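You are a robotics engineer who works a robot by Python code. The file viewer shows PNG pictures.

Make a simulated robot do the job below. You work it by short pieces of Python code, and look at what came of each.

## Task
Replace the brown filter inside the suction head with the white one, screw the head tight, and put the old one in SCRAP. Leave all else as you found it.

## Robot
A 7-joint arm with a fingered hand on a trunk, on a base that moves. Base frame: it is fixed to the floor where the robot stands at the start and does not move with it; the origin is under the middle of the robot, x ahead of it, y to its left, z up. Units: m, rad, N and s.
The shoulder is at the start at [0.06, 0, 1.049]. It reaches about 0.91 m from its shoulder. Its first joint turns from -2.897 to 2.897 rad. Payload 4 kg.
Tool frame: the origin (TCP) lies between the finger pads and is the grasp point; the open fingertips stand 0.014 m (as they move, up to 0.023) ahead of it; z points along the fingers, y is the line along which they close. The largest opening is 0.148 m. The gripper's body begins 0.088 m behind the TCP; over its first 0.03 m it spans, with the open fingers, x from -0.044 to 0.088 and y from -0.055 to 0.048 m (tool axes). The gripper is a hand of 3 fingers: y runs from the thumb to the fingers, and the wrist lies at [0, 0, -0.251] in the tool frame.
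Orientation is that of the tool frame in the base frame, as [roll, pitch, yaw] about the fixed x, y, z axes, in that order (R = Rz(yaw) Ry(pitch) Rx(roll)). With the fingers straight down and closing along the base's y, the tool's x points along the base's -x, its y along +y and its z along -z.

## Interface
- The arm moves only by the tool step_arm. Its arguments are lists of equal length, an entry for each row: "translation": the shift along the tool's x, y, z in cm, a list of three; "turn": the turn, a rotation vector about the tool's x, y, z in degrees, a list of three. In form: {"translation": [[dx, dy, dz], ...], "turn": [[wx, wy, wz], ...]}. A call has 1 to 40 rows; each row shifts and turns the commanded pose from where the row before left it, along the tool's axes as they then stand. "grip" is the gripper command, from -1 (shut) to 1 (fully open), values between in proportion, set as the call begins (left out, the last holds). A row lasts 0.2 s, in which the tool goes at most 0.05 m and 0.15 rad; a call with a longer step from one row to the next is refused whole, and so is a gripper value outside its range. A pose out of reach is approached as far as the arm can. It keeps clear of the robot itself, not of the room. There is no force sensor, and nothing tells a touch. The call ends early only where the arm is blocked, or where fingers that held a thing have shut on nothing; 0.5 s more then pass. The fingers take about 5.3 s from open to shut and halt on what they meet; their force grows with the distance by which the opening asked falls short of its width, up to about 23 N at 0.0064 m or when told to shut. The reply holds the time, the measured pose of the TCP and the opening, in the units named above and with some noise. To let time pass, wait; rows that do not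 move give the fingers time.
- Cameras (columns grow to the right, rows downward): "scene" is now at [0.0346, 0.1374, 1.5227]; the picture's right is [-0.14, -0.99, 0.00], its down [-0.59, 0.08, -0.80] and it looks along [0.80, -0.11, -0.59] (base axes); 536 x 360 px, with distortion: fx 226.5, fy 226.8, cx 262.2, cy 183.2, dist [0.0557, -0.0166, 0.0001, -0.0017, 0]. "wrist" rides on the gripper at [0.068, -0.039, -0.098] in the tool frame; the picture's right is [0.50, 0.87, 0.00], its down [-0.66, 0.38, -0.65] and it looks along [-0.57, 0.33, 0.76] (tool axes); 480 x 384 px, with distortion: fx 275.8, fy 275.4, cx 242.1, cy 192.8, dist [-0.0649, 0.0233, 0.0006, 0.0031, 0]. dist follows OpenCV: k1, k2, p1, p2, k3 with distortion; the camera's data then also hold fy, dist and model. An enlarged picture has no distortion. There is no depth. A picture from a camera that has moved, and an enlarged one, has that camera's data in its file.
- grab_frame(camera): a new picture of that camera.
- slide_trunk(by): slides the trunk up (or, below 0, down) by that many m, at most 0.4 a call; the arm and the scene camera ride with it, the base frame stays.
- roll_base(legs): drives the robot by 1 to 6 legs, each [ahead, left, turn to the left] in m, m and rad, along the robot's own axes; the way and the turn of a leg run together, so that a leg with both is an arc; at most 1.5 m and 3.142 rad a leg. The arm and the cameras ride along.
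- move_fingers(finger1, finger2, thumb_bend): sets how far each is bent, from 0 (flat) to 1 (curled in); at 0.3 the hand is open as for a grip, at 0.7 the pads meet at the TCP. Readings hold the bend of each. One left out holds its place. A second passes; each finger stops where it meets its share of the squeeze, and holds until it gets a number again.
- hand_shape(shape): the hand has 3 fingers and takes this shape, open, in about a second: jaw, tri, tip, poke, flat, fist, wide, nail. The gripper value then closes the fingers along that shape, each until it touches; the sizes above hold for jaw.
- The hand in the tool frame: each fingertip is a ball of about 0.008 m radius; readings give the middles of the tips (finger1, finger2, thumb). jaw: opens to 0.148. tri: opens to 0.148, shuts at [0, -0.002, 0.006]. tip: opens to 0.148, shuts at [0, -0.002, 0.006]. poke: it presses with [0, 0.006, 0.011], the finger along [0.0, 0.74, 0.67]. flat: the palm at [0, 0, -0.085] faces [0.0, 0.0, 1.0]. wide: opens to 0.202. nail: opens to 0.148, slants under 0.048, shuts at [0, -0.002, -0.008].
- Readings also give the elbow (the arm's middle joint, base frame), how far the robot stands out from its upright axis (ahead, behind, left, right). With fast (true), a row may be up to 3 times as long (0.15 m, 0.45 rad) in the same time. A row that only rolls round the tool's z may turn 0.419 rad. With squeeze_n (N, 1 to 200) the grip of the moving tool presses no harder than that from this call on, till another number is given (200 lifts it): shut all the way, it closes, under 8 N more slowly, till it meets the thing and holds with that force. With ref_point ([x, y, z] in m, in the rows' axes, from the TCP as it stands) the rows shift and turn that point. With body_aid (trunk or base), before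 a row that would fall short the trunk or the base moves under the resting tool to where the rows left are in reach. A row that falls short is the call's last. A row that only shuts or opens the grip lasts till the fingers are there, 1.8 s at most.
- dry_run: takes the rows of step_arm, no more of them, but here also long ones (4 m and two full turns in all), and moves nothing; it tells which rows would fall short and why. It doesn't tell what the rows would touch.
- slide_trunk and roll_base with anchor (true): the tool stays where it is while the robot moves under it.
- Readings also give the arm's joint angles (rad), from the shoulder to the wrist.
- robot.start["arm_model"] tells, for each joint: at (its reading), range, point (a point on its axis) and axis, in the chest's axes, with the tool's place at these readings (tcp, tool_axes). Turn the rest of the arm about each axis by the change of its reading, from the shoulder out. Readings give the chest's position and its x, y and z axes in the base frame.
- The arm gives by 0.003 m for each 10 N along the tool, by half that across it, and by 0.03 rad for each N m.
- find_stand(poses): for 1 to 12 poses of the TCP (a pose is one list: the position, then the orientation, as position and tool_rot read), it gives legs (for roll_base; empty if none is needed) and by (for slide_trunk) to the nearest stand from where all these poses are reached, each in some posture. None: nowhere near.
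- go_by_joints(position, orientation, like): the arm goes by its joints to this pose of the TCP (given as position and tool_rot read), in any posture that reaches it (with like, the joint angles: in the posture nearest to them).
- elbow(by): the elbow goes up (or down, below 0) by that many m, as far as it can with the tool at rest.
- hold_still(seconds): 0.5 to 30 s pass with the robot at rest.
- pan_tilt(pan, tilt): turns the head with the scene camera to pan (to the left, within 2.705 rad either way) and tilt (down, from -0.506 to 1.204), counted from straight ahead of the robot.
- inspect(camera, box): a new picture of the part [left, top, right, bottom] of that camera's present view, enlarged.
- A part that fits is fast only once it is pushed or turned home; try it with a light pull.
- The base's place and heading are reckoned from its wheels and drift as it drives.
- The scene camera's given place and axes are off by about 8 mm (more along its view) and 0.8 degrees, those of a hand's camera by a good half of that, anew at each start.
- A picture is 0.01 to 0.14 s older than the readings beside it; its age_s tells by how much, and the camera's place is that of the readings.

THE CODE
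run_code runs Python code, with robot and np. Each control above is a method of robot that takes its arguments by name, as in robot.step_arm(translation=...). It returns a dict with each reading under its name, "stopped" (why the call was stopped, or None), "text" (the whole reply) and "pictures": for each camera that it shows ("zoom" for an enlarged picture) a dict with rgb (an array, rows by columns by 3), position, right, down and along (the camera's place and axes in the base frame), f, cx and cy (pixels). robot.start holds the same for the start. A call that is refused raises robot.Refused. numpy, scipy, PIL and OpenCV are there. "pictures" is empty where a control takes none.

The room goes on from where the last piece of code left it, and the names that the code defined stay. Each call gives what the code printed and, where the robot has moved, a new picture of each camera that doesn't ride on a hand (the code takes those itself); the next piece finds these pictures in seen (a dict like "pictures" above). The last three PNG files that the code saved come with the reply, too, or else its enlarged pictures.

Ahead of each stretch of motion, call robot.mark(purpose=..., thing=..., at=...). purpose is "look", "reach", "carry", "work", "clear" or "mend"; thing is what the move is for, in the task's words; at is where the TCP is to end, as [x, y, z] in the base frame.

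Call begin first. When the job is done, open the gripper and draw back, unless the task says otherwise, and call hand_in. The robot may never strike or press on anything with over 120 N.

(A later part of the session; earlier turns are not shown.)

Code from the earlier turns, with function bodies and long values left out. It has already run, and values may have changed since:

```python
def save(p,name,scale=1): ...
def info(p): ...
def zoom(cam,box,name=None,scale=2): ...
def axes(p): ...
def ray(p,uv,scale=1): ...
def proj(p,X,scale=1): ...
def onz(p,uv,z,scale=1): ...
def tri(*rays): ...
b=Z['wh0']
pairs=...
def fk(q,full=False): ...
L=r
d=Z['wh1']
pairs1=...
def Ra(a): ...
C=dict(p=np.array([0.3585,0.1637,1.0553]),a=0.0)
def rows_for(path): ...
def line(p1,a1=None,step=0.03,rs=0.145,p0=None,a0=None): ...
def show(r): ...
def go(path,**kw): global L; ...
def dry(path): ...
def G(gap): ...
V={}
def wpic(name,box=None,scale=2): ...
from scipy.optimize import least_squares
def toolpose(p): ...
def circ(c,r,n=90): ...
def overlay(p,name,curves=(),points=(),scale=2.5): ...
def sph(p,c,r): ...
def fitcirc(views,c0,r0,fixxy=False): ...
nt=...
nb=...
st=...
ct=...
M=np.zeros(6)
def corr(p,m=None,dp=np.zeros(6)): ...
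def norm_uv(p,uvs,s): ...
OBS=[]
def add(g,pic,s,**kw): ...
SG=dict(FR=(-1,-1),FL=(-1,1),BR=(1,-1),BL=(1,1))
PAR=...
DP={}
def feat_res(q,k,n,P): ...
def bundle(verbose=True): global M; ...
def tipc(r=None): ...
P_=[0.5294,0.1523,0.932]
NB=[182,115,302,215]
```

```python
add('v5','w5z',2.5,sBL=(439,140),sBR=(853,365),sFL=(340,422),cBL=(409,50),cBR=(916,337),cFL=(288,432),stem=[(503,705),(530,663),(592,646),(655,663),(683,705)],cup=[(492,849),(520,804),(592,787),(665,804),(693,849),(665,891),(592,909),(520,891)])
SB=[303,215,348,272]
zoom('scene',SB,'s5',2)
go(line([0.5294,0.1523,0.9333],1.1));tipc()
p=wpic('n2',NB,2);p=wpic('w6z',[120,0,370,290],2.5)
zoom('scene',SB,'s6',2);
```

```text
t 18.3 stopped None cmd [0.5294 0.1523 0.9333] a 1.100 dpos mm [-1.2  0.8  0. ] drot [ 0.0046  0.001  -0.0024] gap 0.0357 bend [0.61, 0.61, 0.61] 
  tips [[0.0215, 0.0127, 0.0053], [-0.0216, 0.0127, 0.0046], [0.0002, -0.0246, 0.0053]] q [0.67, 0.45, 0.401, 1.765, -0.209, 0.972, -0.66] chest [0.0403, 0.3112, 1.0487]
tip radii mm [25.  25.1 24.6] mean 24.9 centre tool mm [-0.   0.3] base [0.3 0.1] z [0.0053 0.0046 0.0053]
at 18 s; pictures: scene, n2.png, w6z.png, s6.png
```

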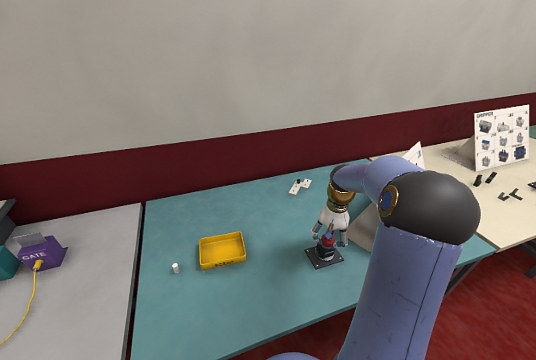

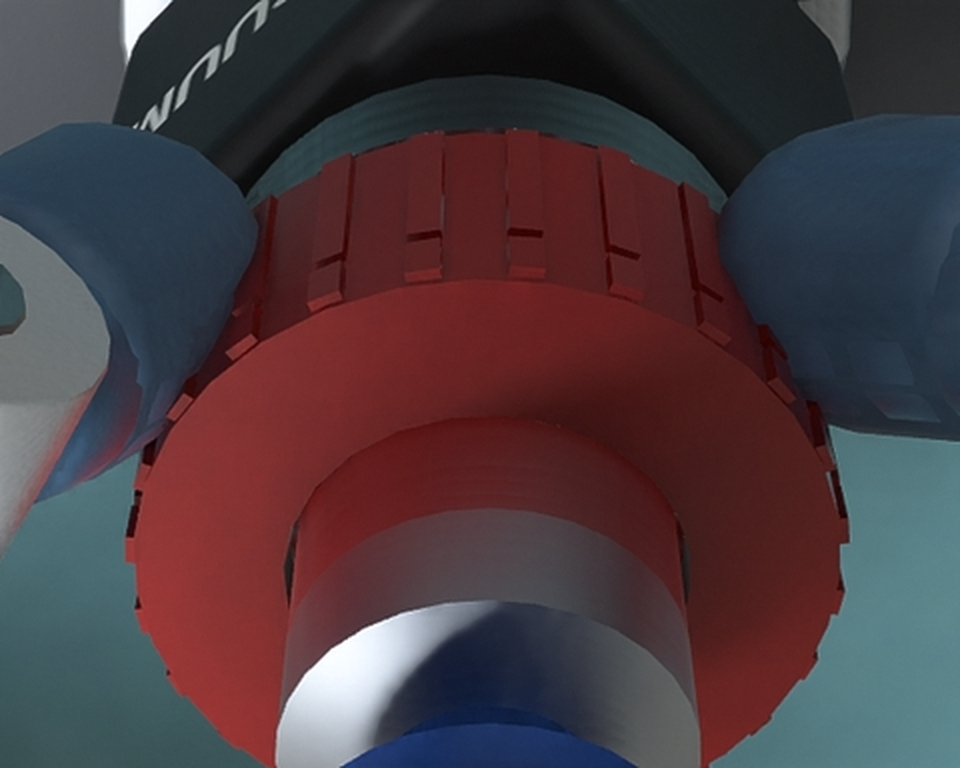

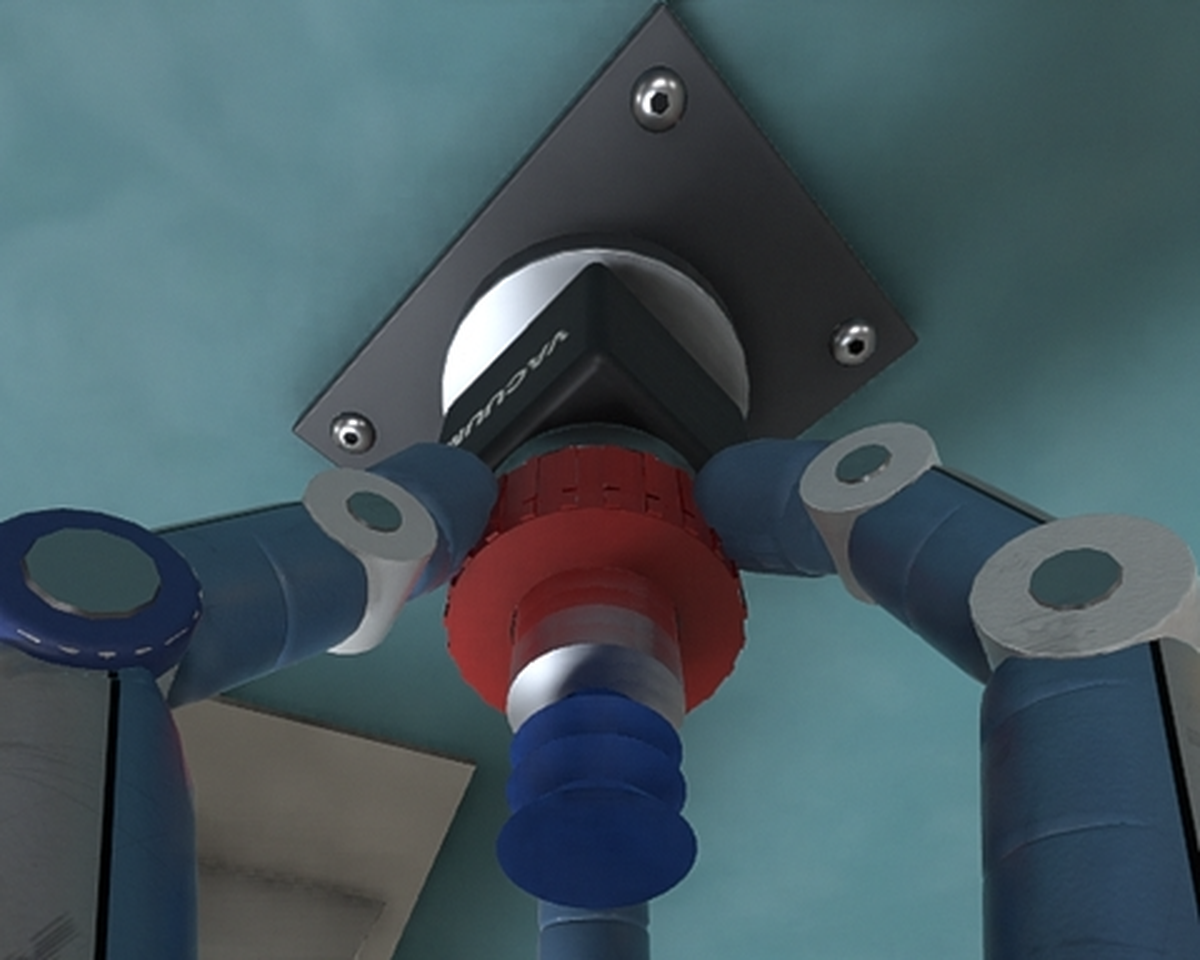

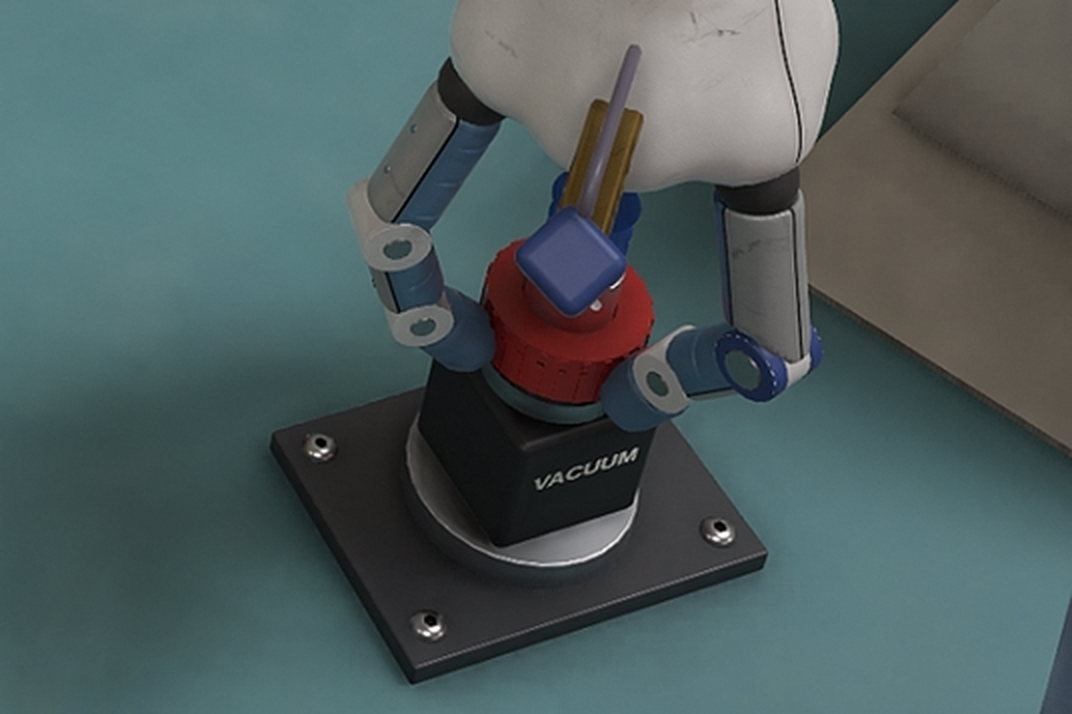

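```python
add('v6','w6z',2.5,sFL=(659,103),sBL=(856,346),sFR=(350,437),cFL=(660,5),cBL=(919,340),cFR=(292,431),stem=[(507,703),(534,661),(596,644),(659,661),(687,703)],cup=[(496,846),(524,801),(596,784),(669,801),(697,846),(669,889),(596,907),(524,889)])
go(line([0.5294,0.1523,0.9355],-1.15));tipc();print(L['elbow'])
p=wpic('n3',NB,2);p=wpic('w7z',[120,0,370,290],2.5)
zoom('scene',SB,'s7',2);
```

```text
t 21.8 stopped None cmd [0.5294 0.1523 0.9355] a -1.150 dpos mm [-0.1 -0.7 -2. ] drot [-0.0016  0.003  -0.0076] gap 0.0352 bend [0.61, 0.61, 0.61] 
  tips [[0.022, 0.0137, 0.0045], [-0.022, 0.0143, 0.006], [-0.0007, -0.0227, 0.0046]] q [1.04, 0.6, 0.927, 1.759, -0.545, 1.063, -2.649] chest [0.0405, 0.3111, 1.0492]
tip radii mm [25.9 26.2 22.7] mean 24.9 centre tool mm [-0.2  2.2] base [-2.   1.1] z [0.0045 0.006  0.0046]
[0.2281, 0.1487, 1.3156]
at 22 s; pictures: scene, n3.png, w7z.png, s7.png
```

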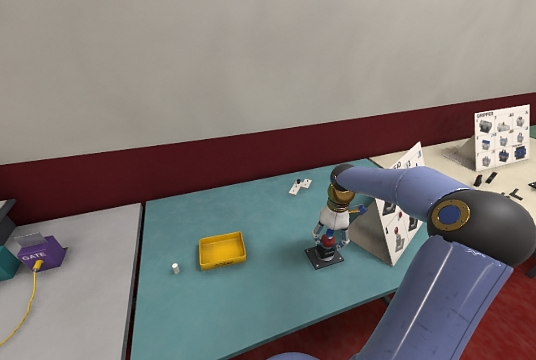

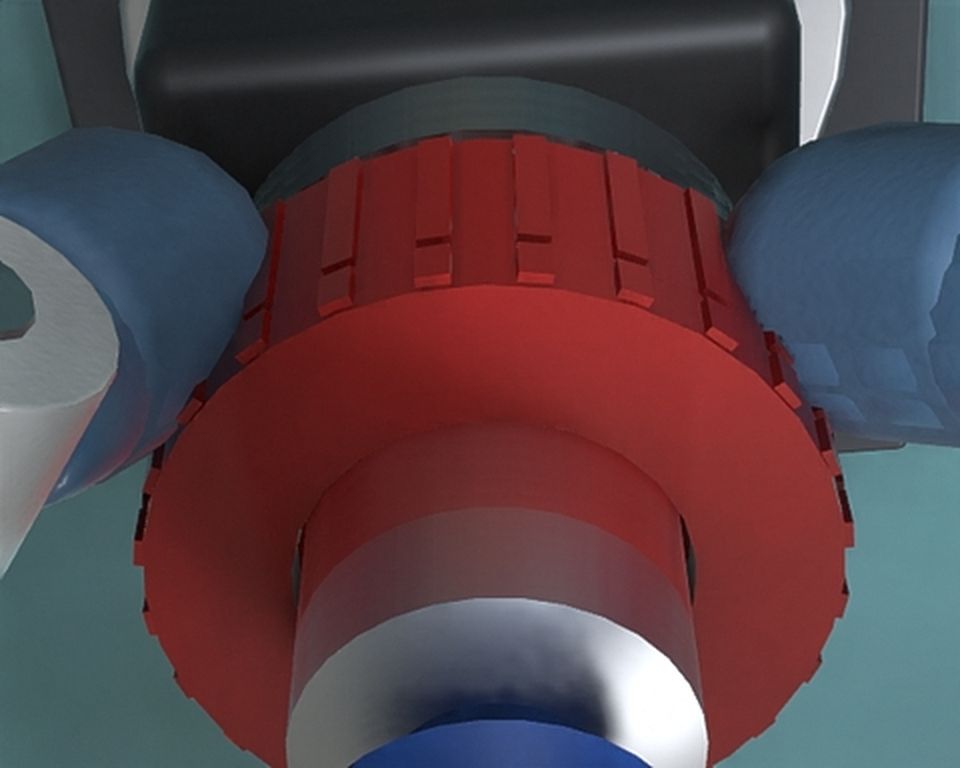

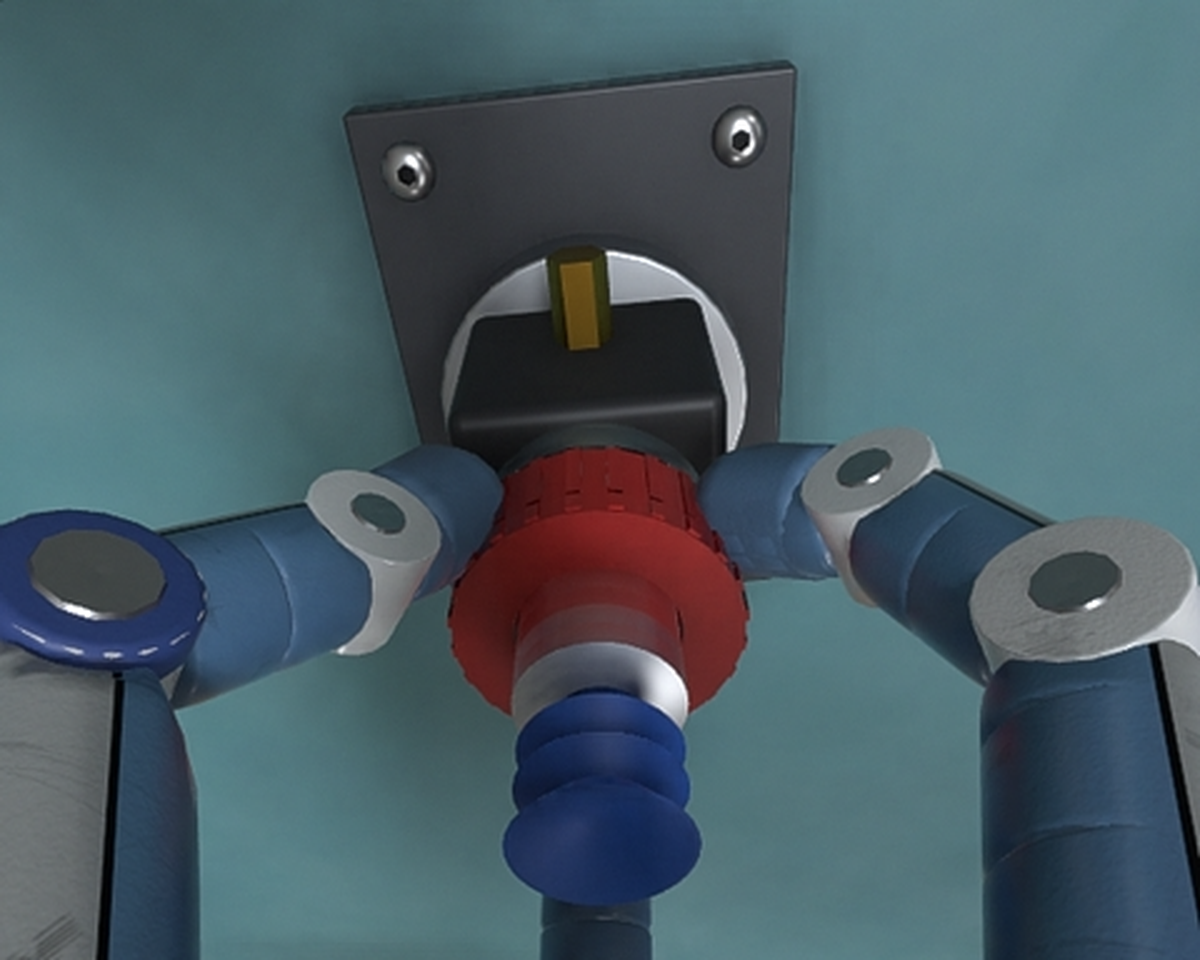

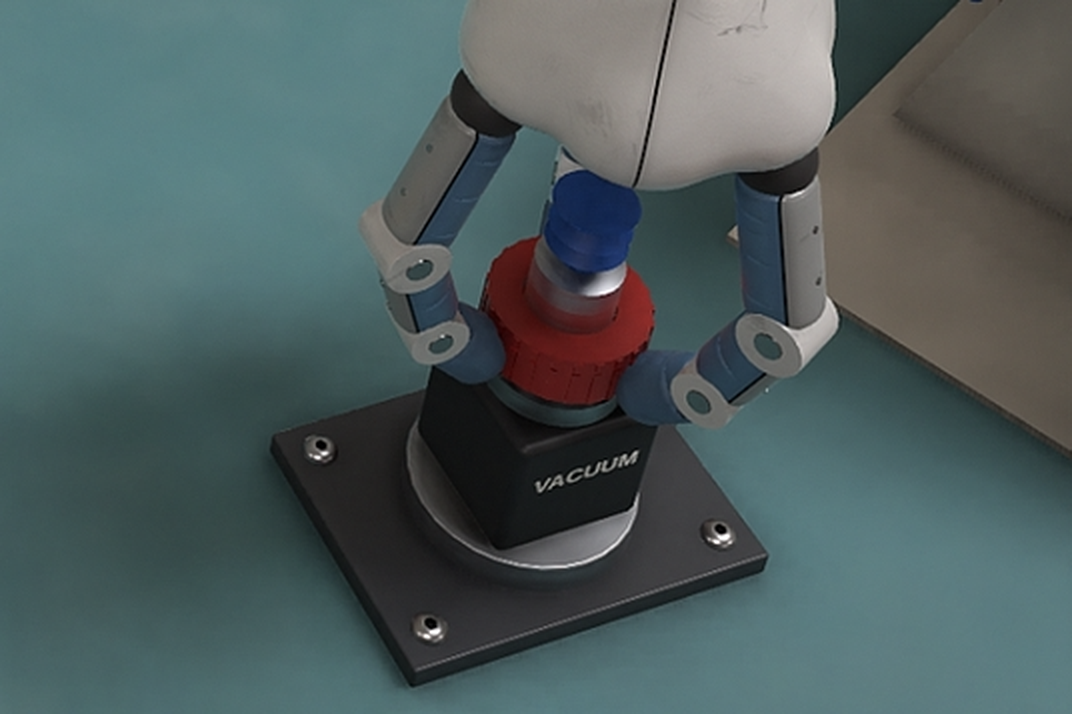

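```python
add('v7','w7z',2.5,sBR=(406,175),sFR=(741,140),cBR=(344,117),cFR=(797,69),stem=[(512,702),(539,660),(601,642),(663,660),(690,702)],cup=[(502,844),(530,799),(602,782),(674,799),(702,844),(674,887),(602,905),(530,887)])
P_=C['p'].copy()
go([(P_,C['a'])]+line(P_,4.8,rs=0.40),grip=G(0.058));tipc()
p=wpic('n4',NB,2);p=wpic('w8z',[120,0,370,290],2.5)
bundle()
```

```text
t 26.6 stopped None cmd [0.5294 0.1523 0.9355] a 4.800 dpos mm [-0.3  0.2  1.2] drot [ 0.0016 -0.003  -0.0034] gap 0.0572 bend [0.55, 0.54, 0.55] 
  tips [[0.0308, 0.0182, 0.0065], [-0.0323, 0.0185, 0.0058], [-0.0004, -0.0367, 0.0059]] q [0.091, 0.44, -0.342, 1.759, 0.176, 0.972, 2.724] chest [0.0412, 0.31, 1.05]
tip radii mm [35.8 37.2 36.7] mean 36.6 centre tool mm [-0.8 -0.1] base [0.2 0.8] z [0.0065 0.0058 0.0059]
hx 0.5295(0.3), hy 0.1524(0.3), yaw 0.2037(4.1), zp 0.8529(4.2), zt 0.8458(4.2), zs 0.8562(4.2), ca 0.0398(0.2), cb 0.0548(0.2), sa 0.0302(0.1), sb 0.0453(0.2), nut_z 0.9344(4.2), nut_r 0.0212(0.1), nutb_z 0.9178(4.2), stem_z 0.9508(4.2), stem_r 0.0116(0.1), cup_z 0.9726(4.2), cup_r 0.0112(0.1)
M [-0.0006 -0.001  -0.0025  0.0035  0.0057 -0.0001] [0.0005 0.0027 0.0032 0.0014 0.0027 0.0031] rms 0.6577083021135912
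v0 [ 3.1  1.4 -0.2 -0.4 -0.5 -1.1]
v1 [ 0.1  0.1  0.   0.2 -0.5 -0.7]
v2 [-0.3  0.3  0.8 -0.1 -0.1  0.5]
v3 [-0.4  0.   0.2  1.1  1.1 -1.9]
v5 [ 0.3 -0.   0.1  0.1 -0.4  4. ]
v6 [-0.3 -0.  -0.2 -0.4  1.  -1.9]
v7 [ 0.9 -0.5 -1.8 -1.9  1.2  2.5]
at 27 s; pictures: scene, n4.png, w8z.png
```

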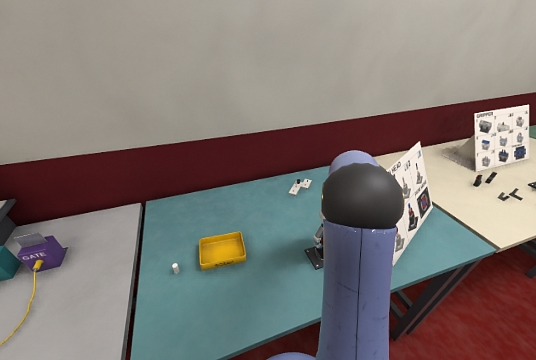

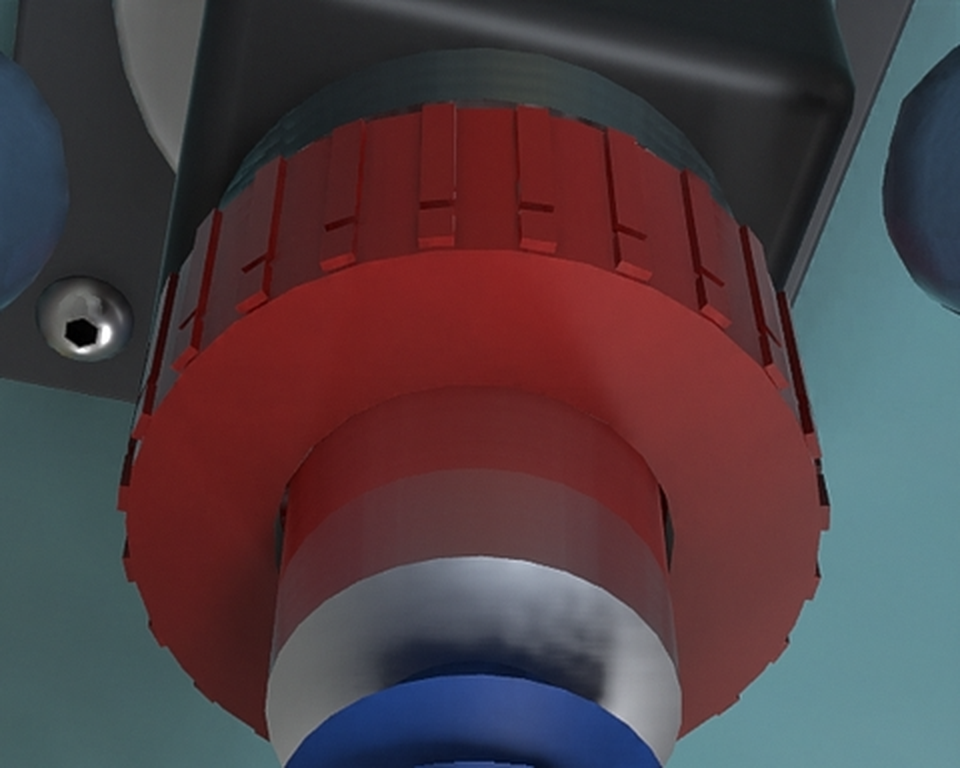

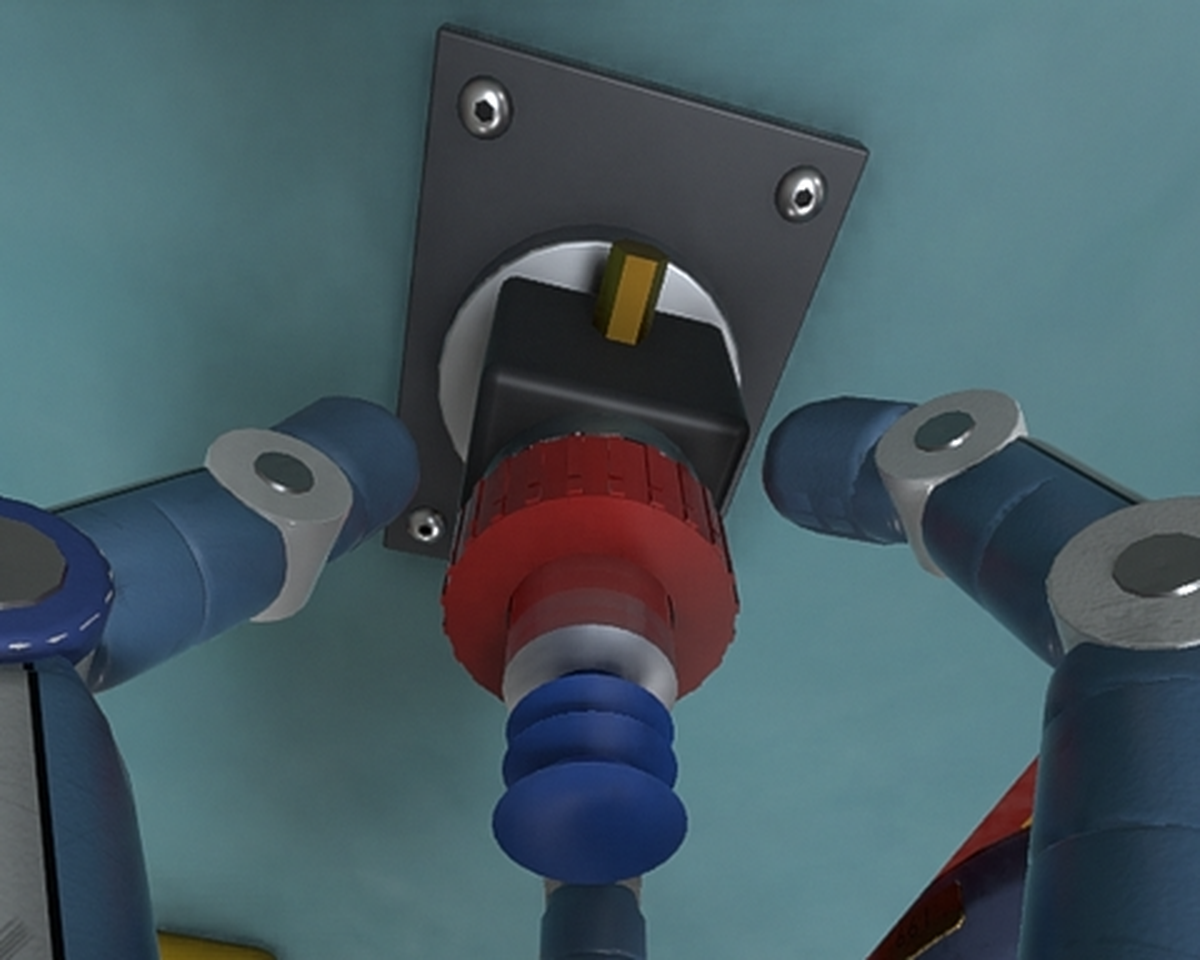

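```python
add('v8','w8z',2.5,sBR=(484,111),sFR=(804,198),sBL=(425,529),cBR=(439,29),cFR=(869,153),cBL=(383,546),stem=[(503,684),(530,641),(590,624),(651,641),(677,684)],cup=[(492,821),(520,778),(590,761),(660,778),(688,821),(660,864),(590,882),(520,864)])
def near_z(p,uv,r,s=2):
    # height of a circle of radius r about the head axis whose near edge is seen at uv
    o,w=ray(corr(p),uv,s);h=np.array([PAR['hx'],PAR['hy']]);A=w[:2]@w[:2];B=2*w[:2]@(o[:2]-h);Cc=(o[:2]-h)@(o[:2]-h)-r*r
    t=(-B-np.sqrt(B*B-4*A*Cc))/(2*A);return o[2]+t*w[2]
for n,(yn,ys,x) in dict(n0=(257,587,481),n1=(278,605,480),n2=(281,600,488),n3=(286,597,497),n4=(250,556,474)).items():
    zn=near_z(V[n],(x,yn),0.021);zs=near_z(V[n],(x,ys),PAR['stem_r']);print(n,'%.4f %.4f diff %.1f'%(zn,zs,(zn-zs)*1e3))
P_=C['p'].copy()
go([(P_,C['a'])]*2+line([0.5294,0.1523,0.9385],1.8),grip=-1);tipc()
p=wpic('n5',NB,2);p=wpic('w9z',[120,0,370,290],2.5)
zoom('scene',SB,'s9',2);
```

```text
n0 0.9323 0.9489 diff -16.7
n1 0.9351 0.9510 diff -15.9
n2 0.9360 0.9512 diff -15.2
n3 0.9386 0.9531 diff -14.5
n4 0.9350 0.9499 diff -14.9
t 32.7 stopped None cmd [0.5294 0.1523 0.9385] a 1.800 dpos mm [-0.3  0.4 -1.7] drot [ 0.0056  0.001  -0.0074] gap 0.0347 bend [0.61, 0.61, 0.6] 
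  tips [[0.0202, 0.0114, 0.006], [-0.0222, 0.0128, 0.0062], [0.0003, -0.0238, 0.0061]] q [0.557, 0.433, 0.253, 1.756, -0.126, 0.976, -0.033] chest [0.0411, 0.3099, 1.0498]
tip radii mm [23.2 25.6 23.8] mean 24.2 centre tool mm [-1.4  0.4] base [ 0.1 -1.5] z [0.006  0.0062 0.0061]
at 33 s; pictures: scene, n5.png, w9z.png, s9.png
```

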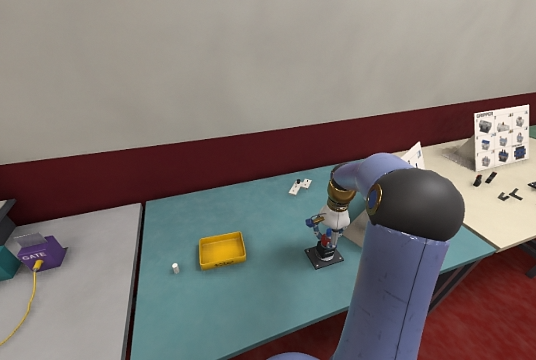

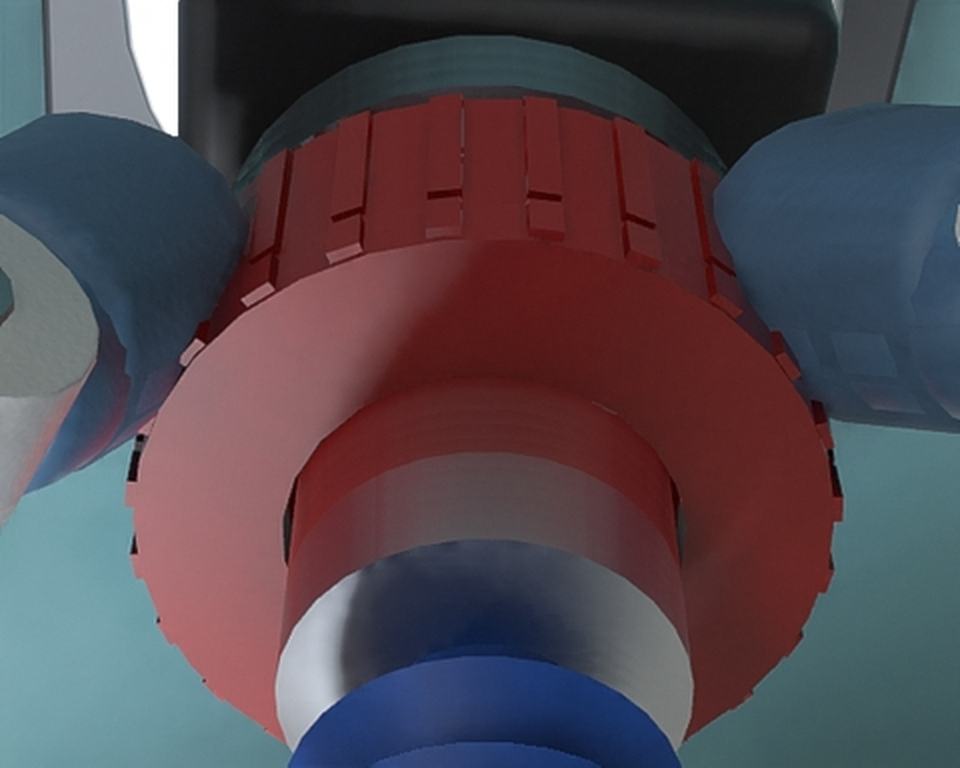

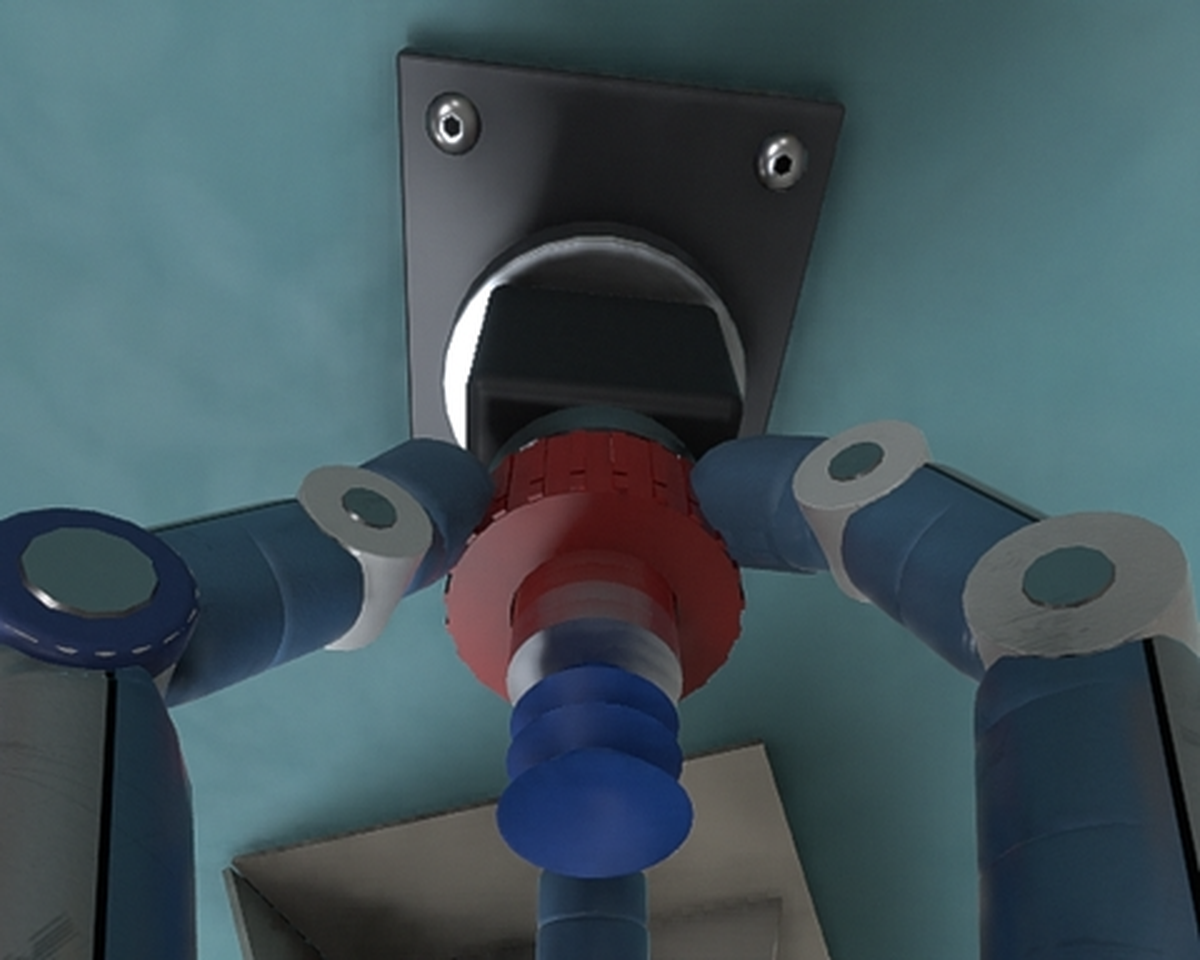

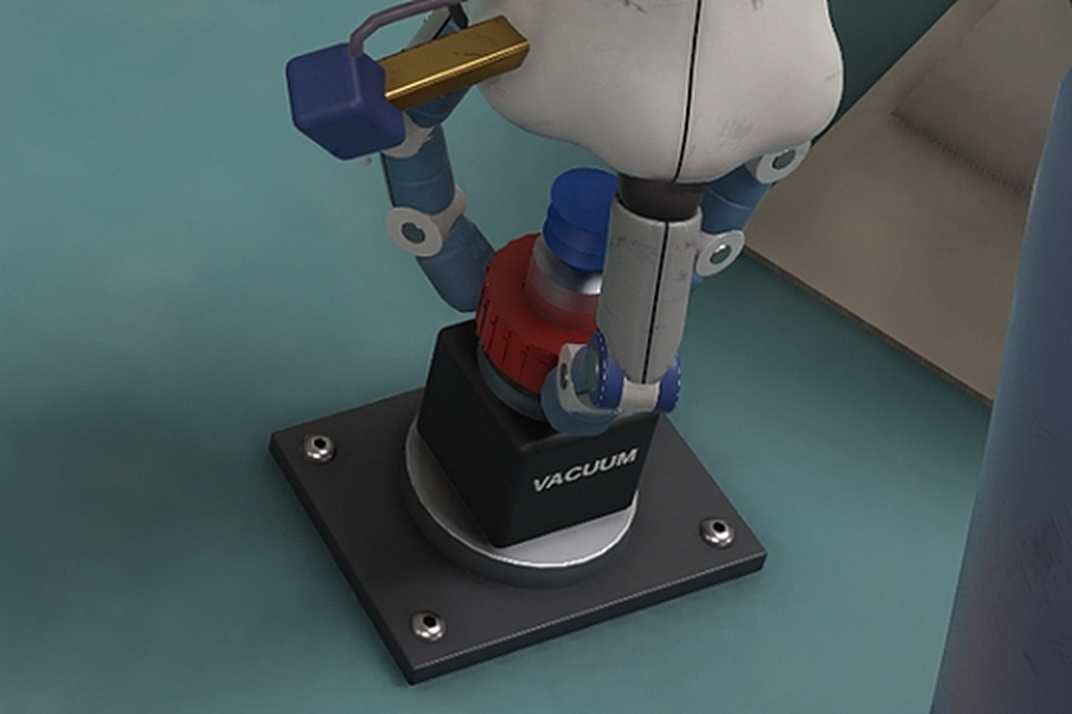

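```python
def nutrise(n,yn,ys,x):
    zn=near_z(V[n],(x,yn),0.021);zs=near_z(V[n],(x,ys),PAR['stem_r']);print(n,'%.4f %.4f diff %.1f'%(zn,zs,(zn-zs)*1e3))
nutrise('n5',240,540,486)
go(line([0.5294,0.1523,0.9400],-1.15));tipc()
p=wpic('n6',NB,2);p=wpic('w10z',[120,0,370,290],2.5)
zoom('scene',SB,'s10',2);
```

```text
n5 0.9371 0.9517 diff -14.6
t 37.4 stopped None cmd [0.5294 0.1523 0.94  ] a -1.150 dpos mm [ 0.6  1.2 -3.5] drot [-0.0026 -0.005  -0.0066] gap 0.0343 bend [0.61, 0.61, 0.61] 
  tips [[0.0202, 0.0114, 0.006], [-0.0222, 0.0128, 0.0062], [-0.0005, -0.0236, 0.0052]] q [1.035, 0.586, 0.916, 1.754, -0.522, 1.066, -2.663] chest [0.0416, 0.3099, 1.0497]
tip radii mm [23.2 25.6 23.6] mean 24.1 centre tool mm [-1.4  0.5] base [0.1 1.5] z [0.006  0.0062 0.0052]
at 37 s; pictures: scene, n6.png, w10z.png, s10.png
```

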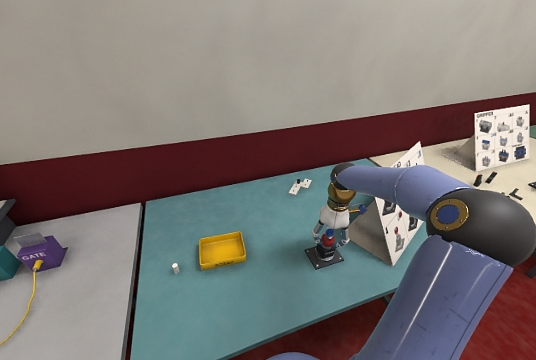

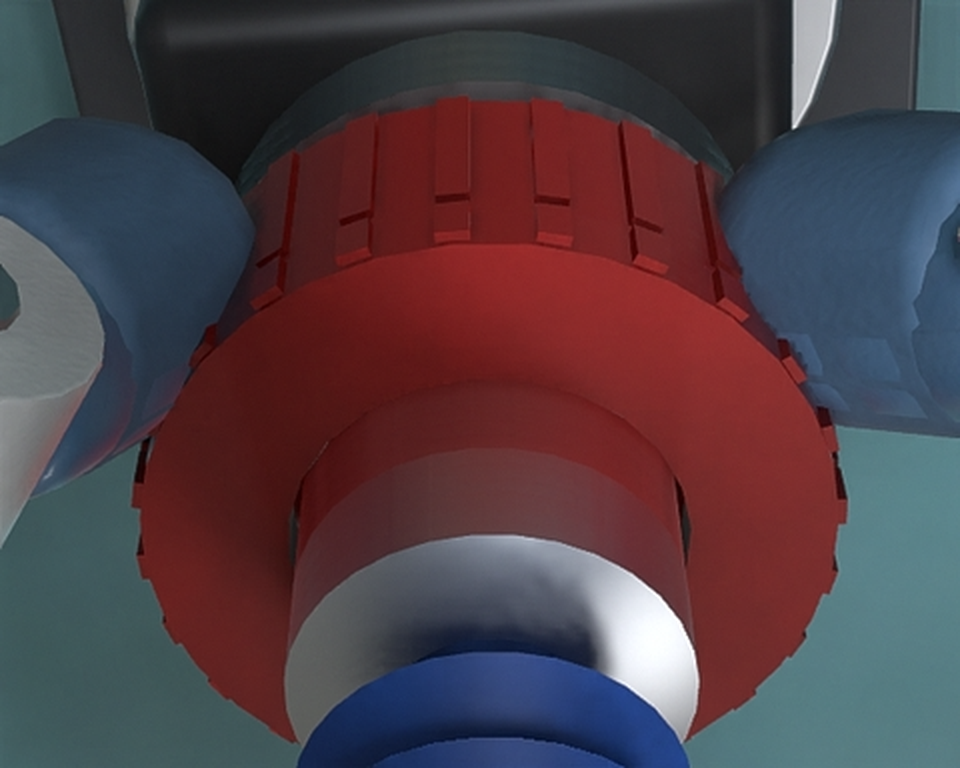

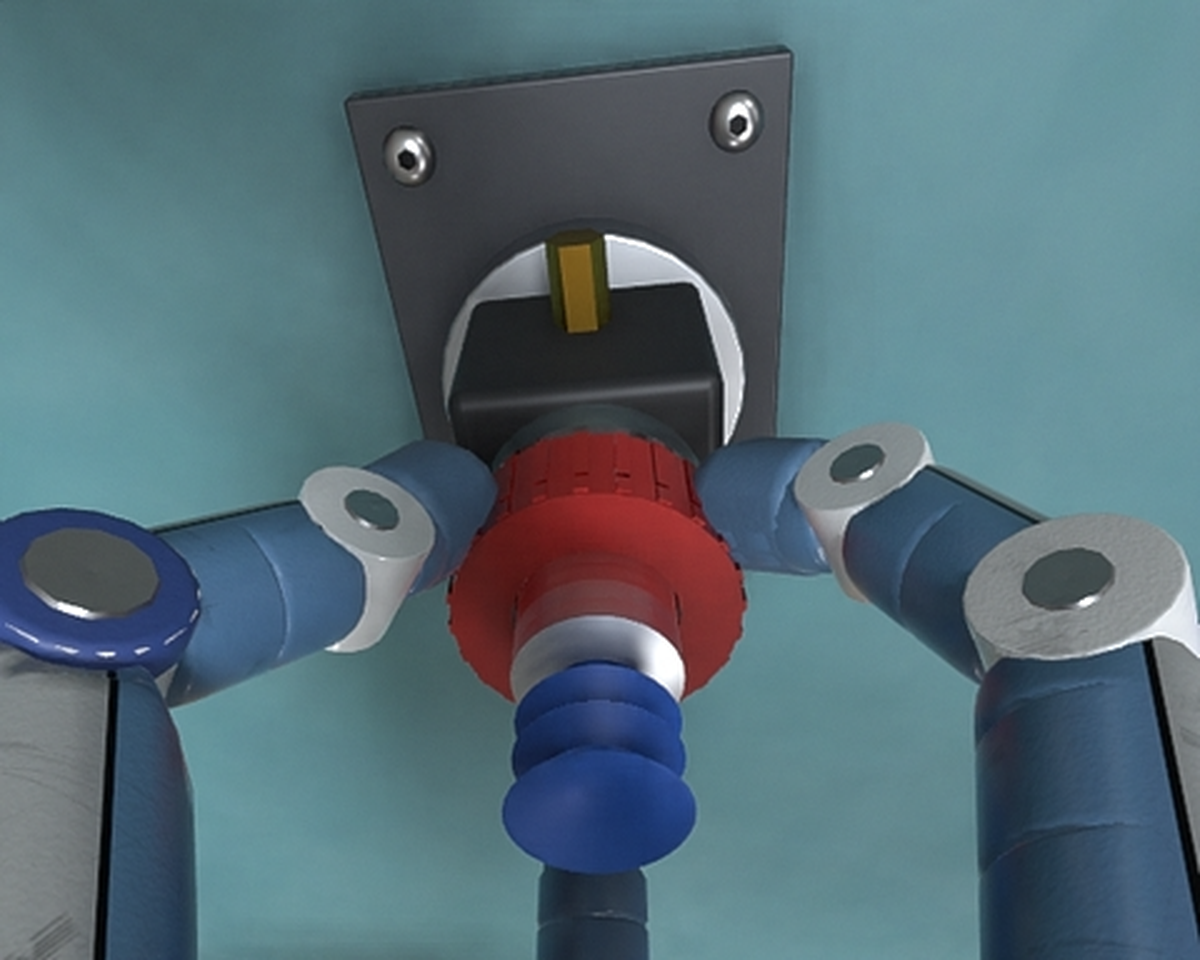

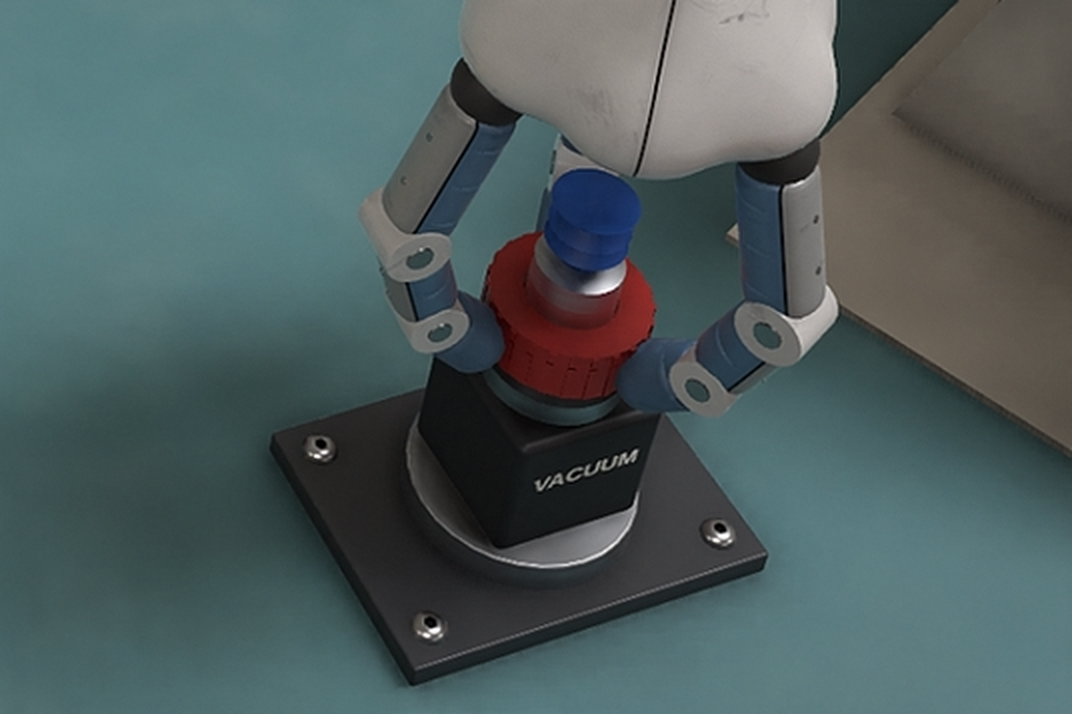

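```python
nutrise('n6',243,534,491)
P_=np.array([0.5294,0.1523,0.9370])
go([(P_,C['a'])]*3+line(P_,4.8,rs=0.40,p0=P_),grip=G(0.058))
p=wpic('n7',NB,2)
go([(P_,C['a'])]*2+line([0.5294,0.1523,0.9400],1.8),grip=-1);tipc()
p=wpic('n8',NB,2)
zoom('scene',SB,'s11',2);
```

```text
n6 0.9387 0.9525 diff -13.8
t 41.5 stopped None cmd [0.5294 0.1523 0.937 ] a 4.800 dpos mm [-0.7  0.  -0.9] drot [-0.0036  0.004  -0.0004] gap 0.0584 bend [0.54, 0.54, 0.54] 
  tips [[0.0319, 0.0182, 0.0057], [-0.0326, 0.0193, 0.0057], [-0.001, -0.0375, 0.0063]] q [0.079, 0.44, -0.353, 1.756, 0.175, 0.979, 2.733] chest [0.0403, 0.3119, 1.0492]
t 47.7 stopped None cmd [0.5294 0.1523 0.94  ] a 1.800 dpos mm [-0.4  0.5 -3.4] drot [-0.0026 -0.002  -0.0084] gap 0.0359 bend [0.61, 0.61, 0.6] 
  tips [[0.0218, 0.0121, 0.0068], [-0.0212, 0.0132, 0.0056], [0.0003, -0.0248, 0.0055]] q [0.548, 0.424, 0.243, 1.763, -0.122, 0.967, -0.035] chest [0.0408, 0.3121, 1.0494]
tip radii mm [24.9 25.  24.8] mean 24.9 centre tool mm [-0.   0.1] base [ 0.1 -0. ] z [0.0068 0.0056 0.0055]
at 48 s; pictures: scene, n7.png, n8.png, s11.png
```

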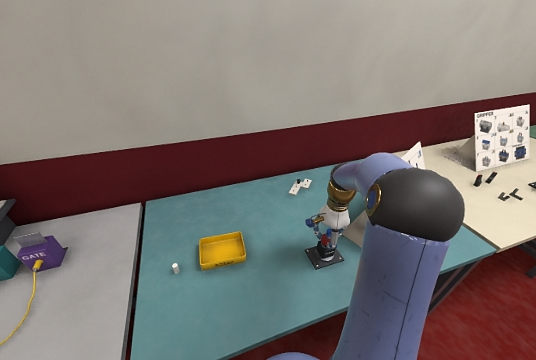

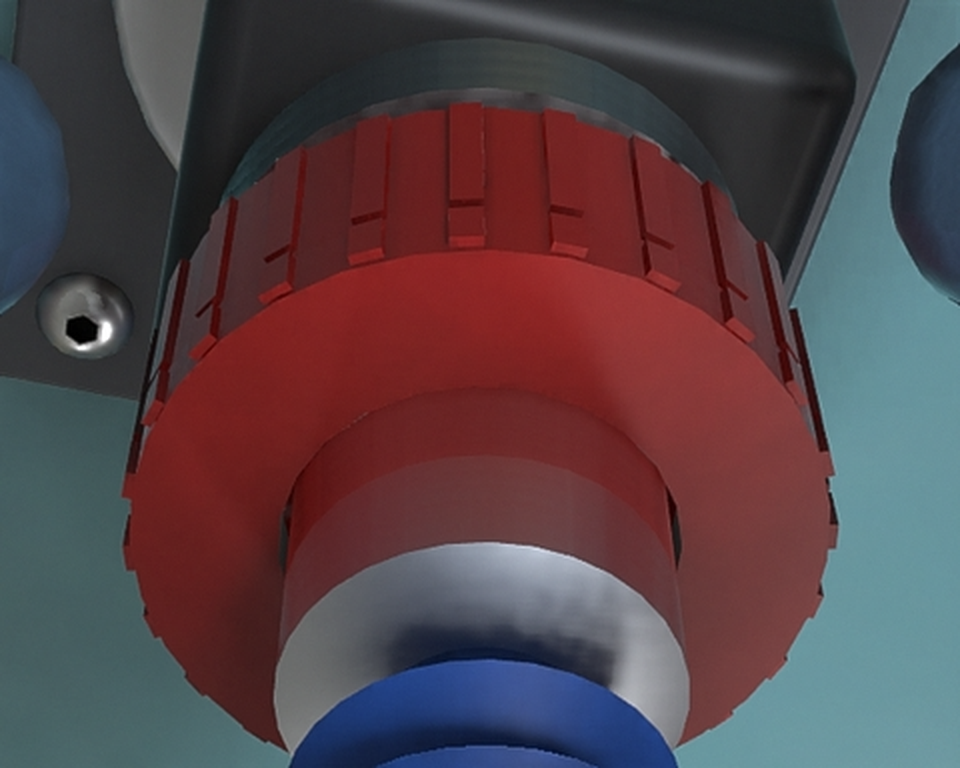

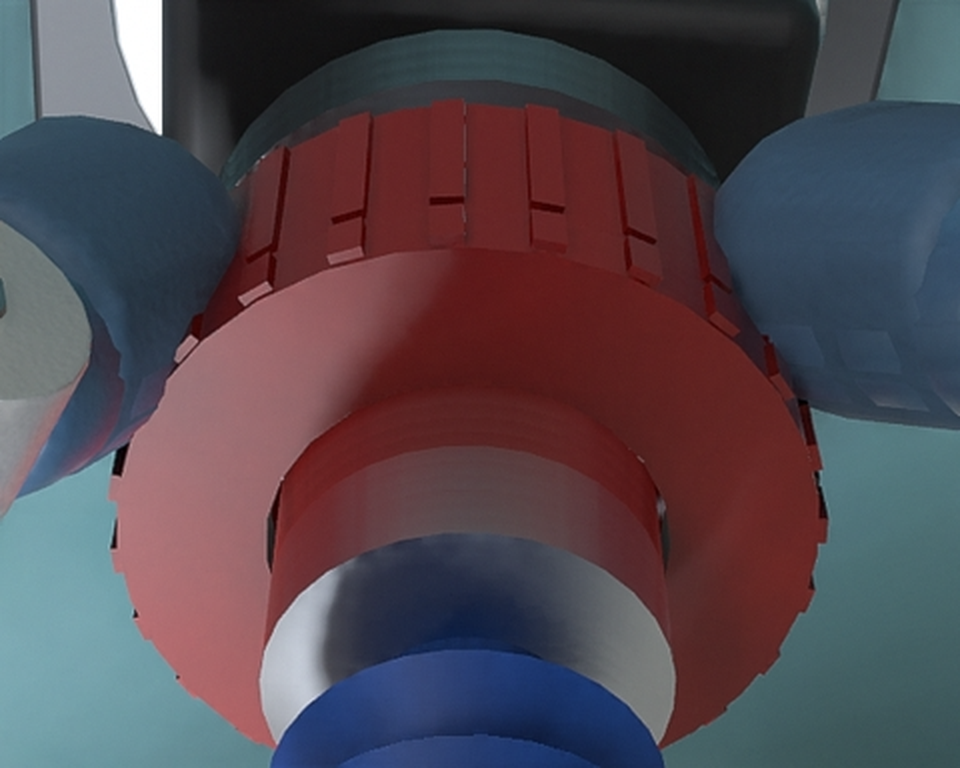

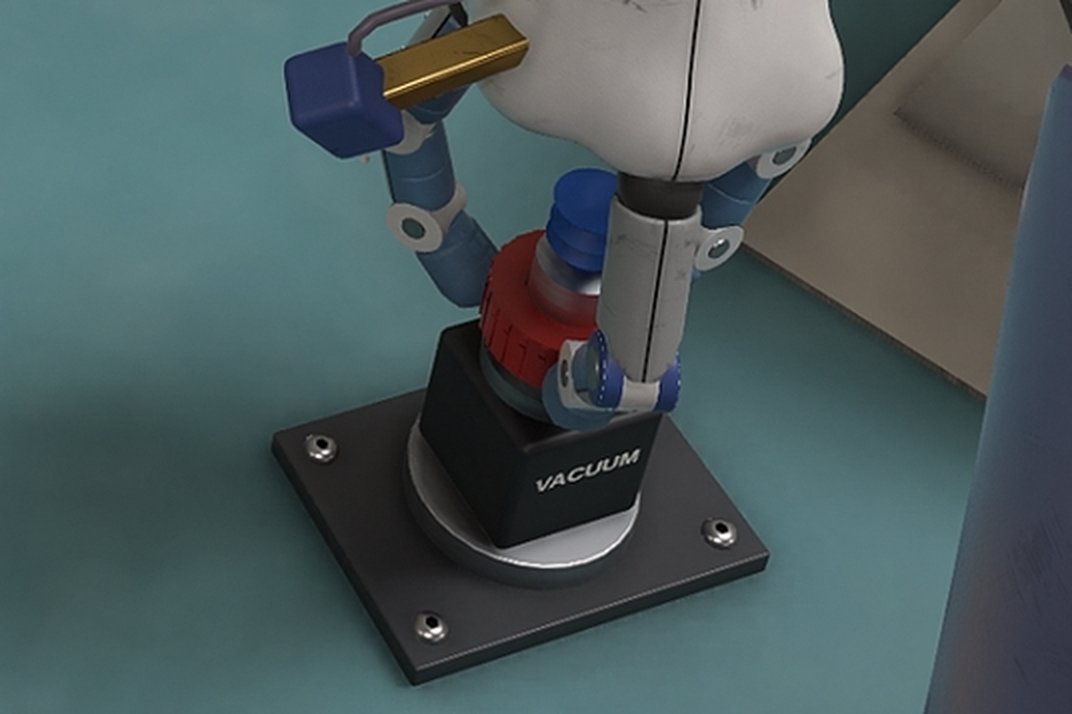

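```python
nutrise('n7',251,542,481);nutrise('n8',249,532,468)
go(line([0.5294,0.1523,0.9412],-1.15));tipc()
p=wpic('n9',NB,2)
zoom('scene',SB,'s12',2);
```

```text
n7 0.9366 0.9502 diff -13.6
n8 0.9395 0.9525 diff -12.9
t 52.2 stopped None cmd [0.5294 0.1523 0.9412] a -1.150 dpos mm [-1.2  0.2 -2.8] drot [ 0.0016  0.003  -0.0086] gap 0.0356 bend [0.61, 0.61, 0.6] 
  tips [[0.0209, 0.0118, 0.006], [-0.0221, 0.0122, 0.0047], [0.0003, -0.0248, 0.0055]] q [1.03, 0.572, 0.904, 1.763, -0.513, 1.059, -2.67] chest [0.0405, 0.3116, 1.0489]
tip radii mm [24.  25.2 24.8] mean 24.7 centre tool mm [-0.7 -0.1] base [0.4 0.6] z [0.006  0.0047 0.0055]
at 52 s; pictures: scene, n9.png, s12.png
```

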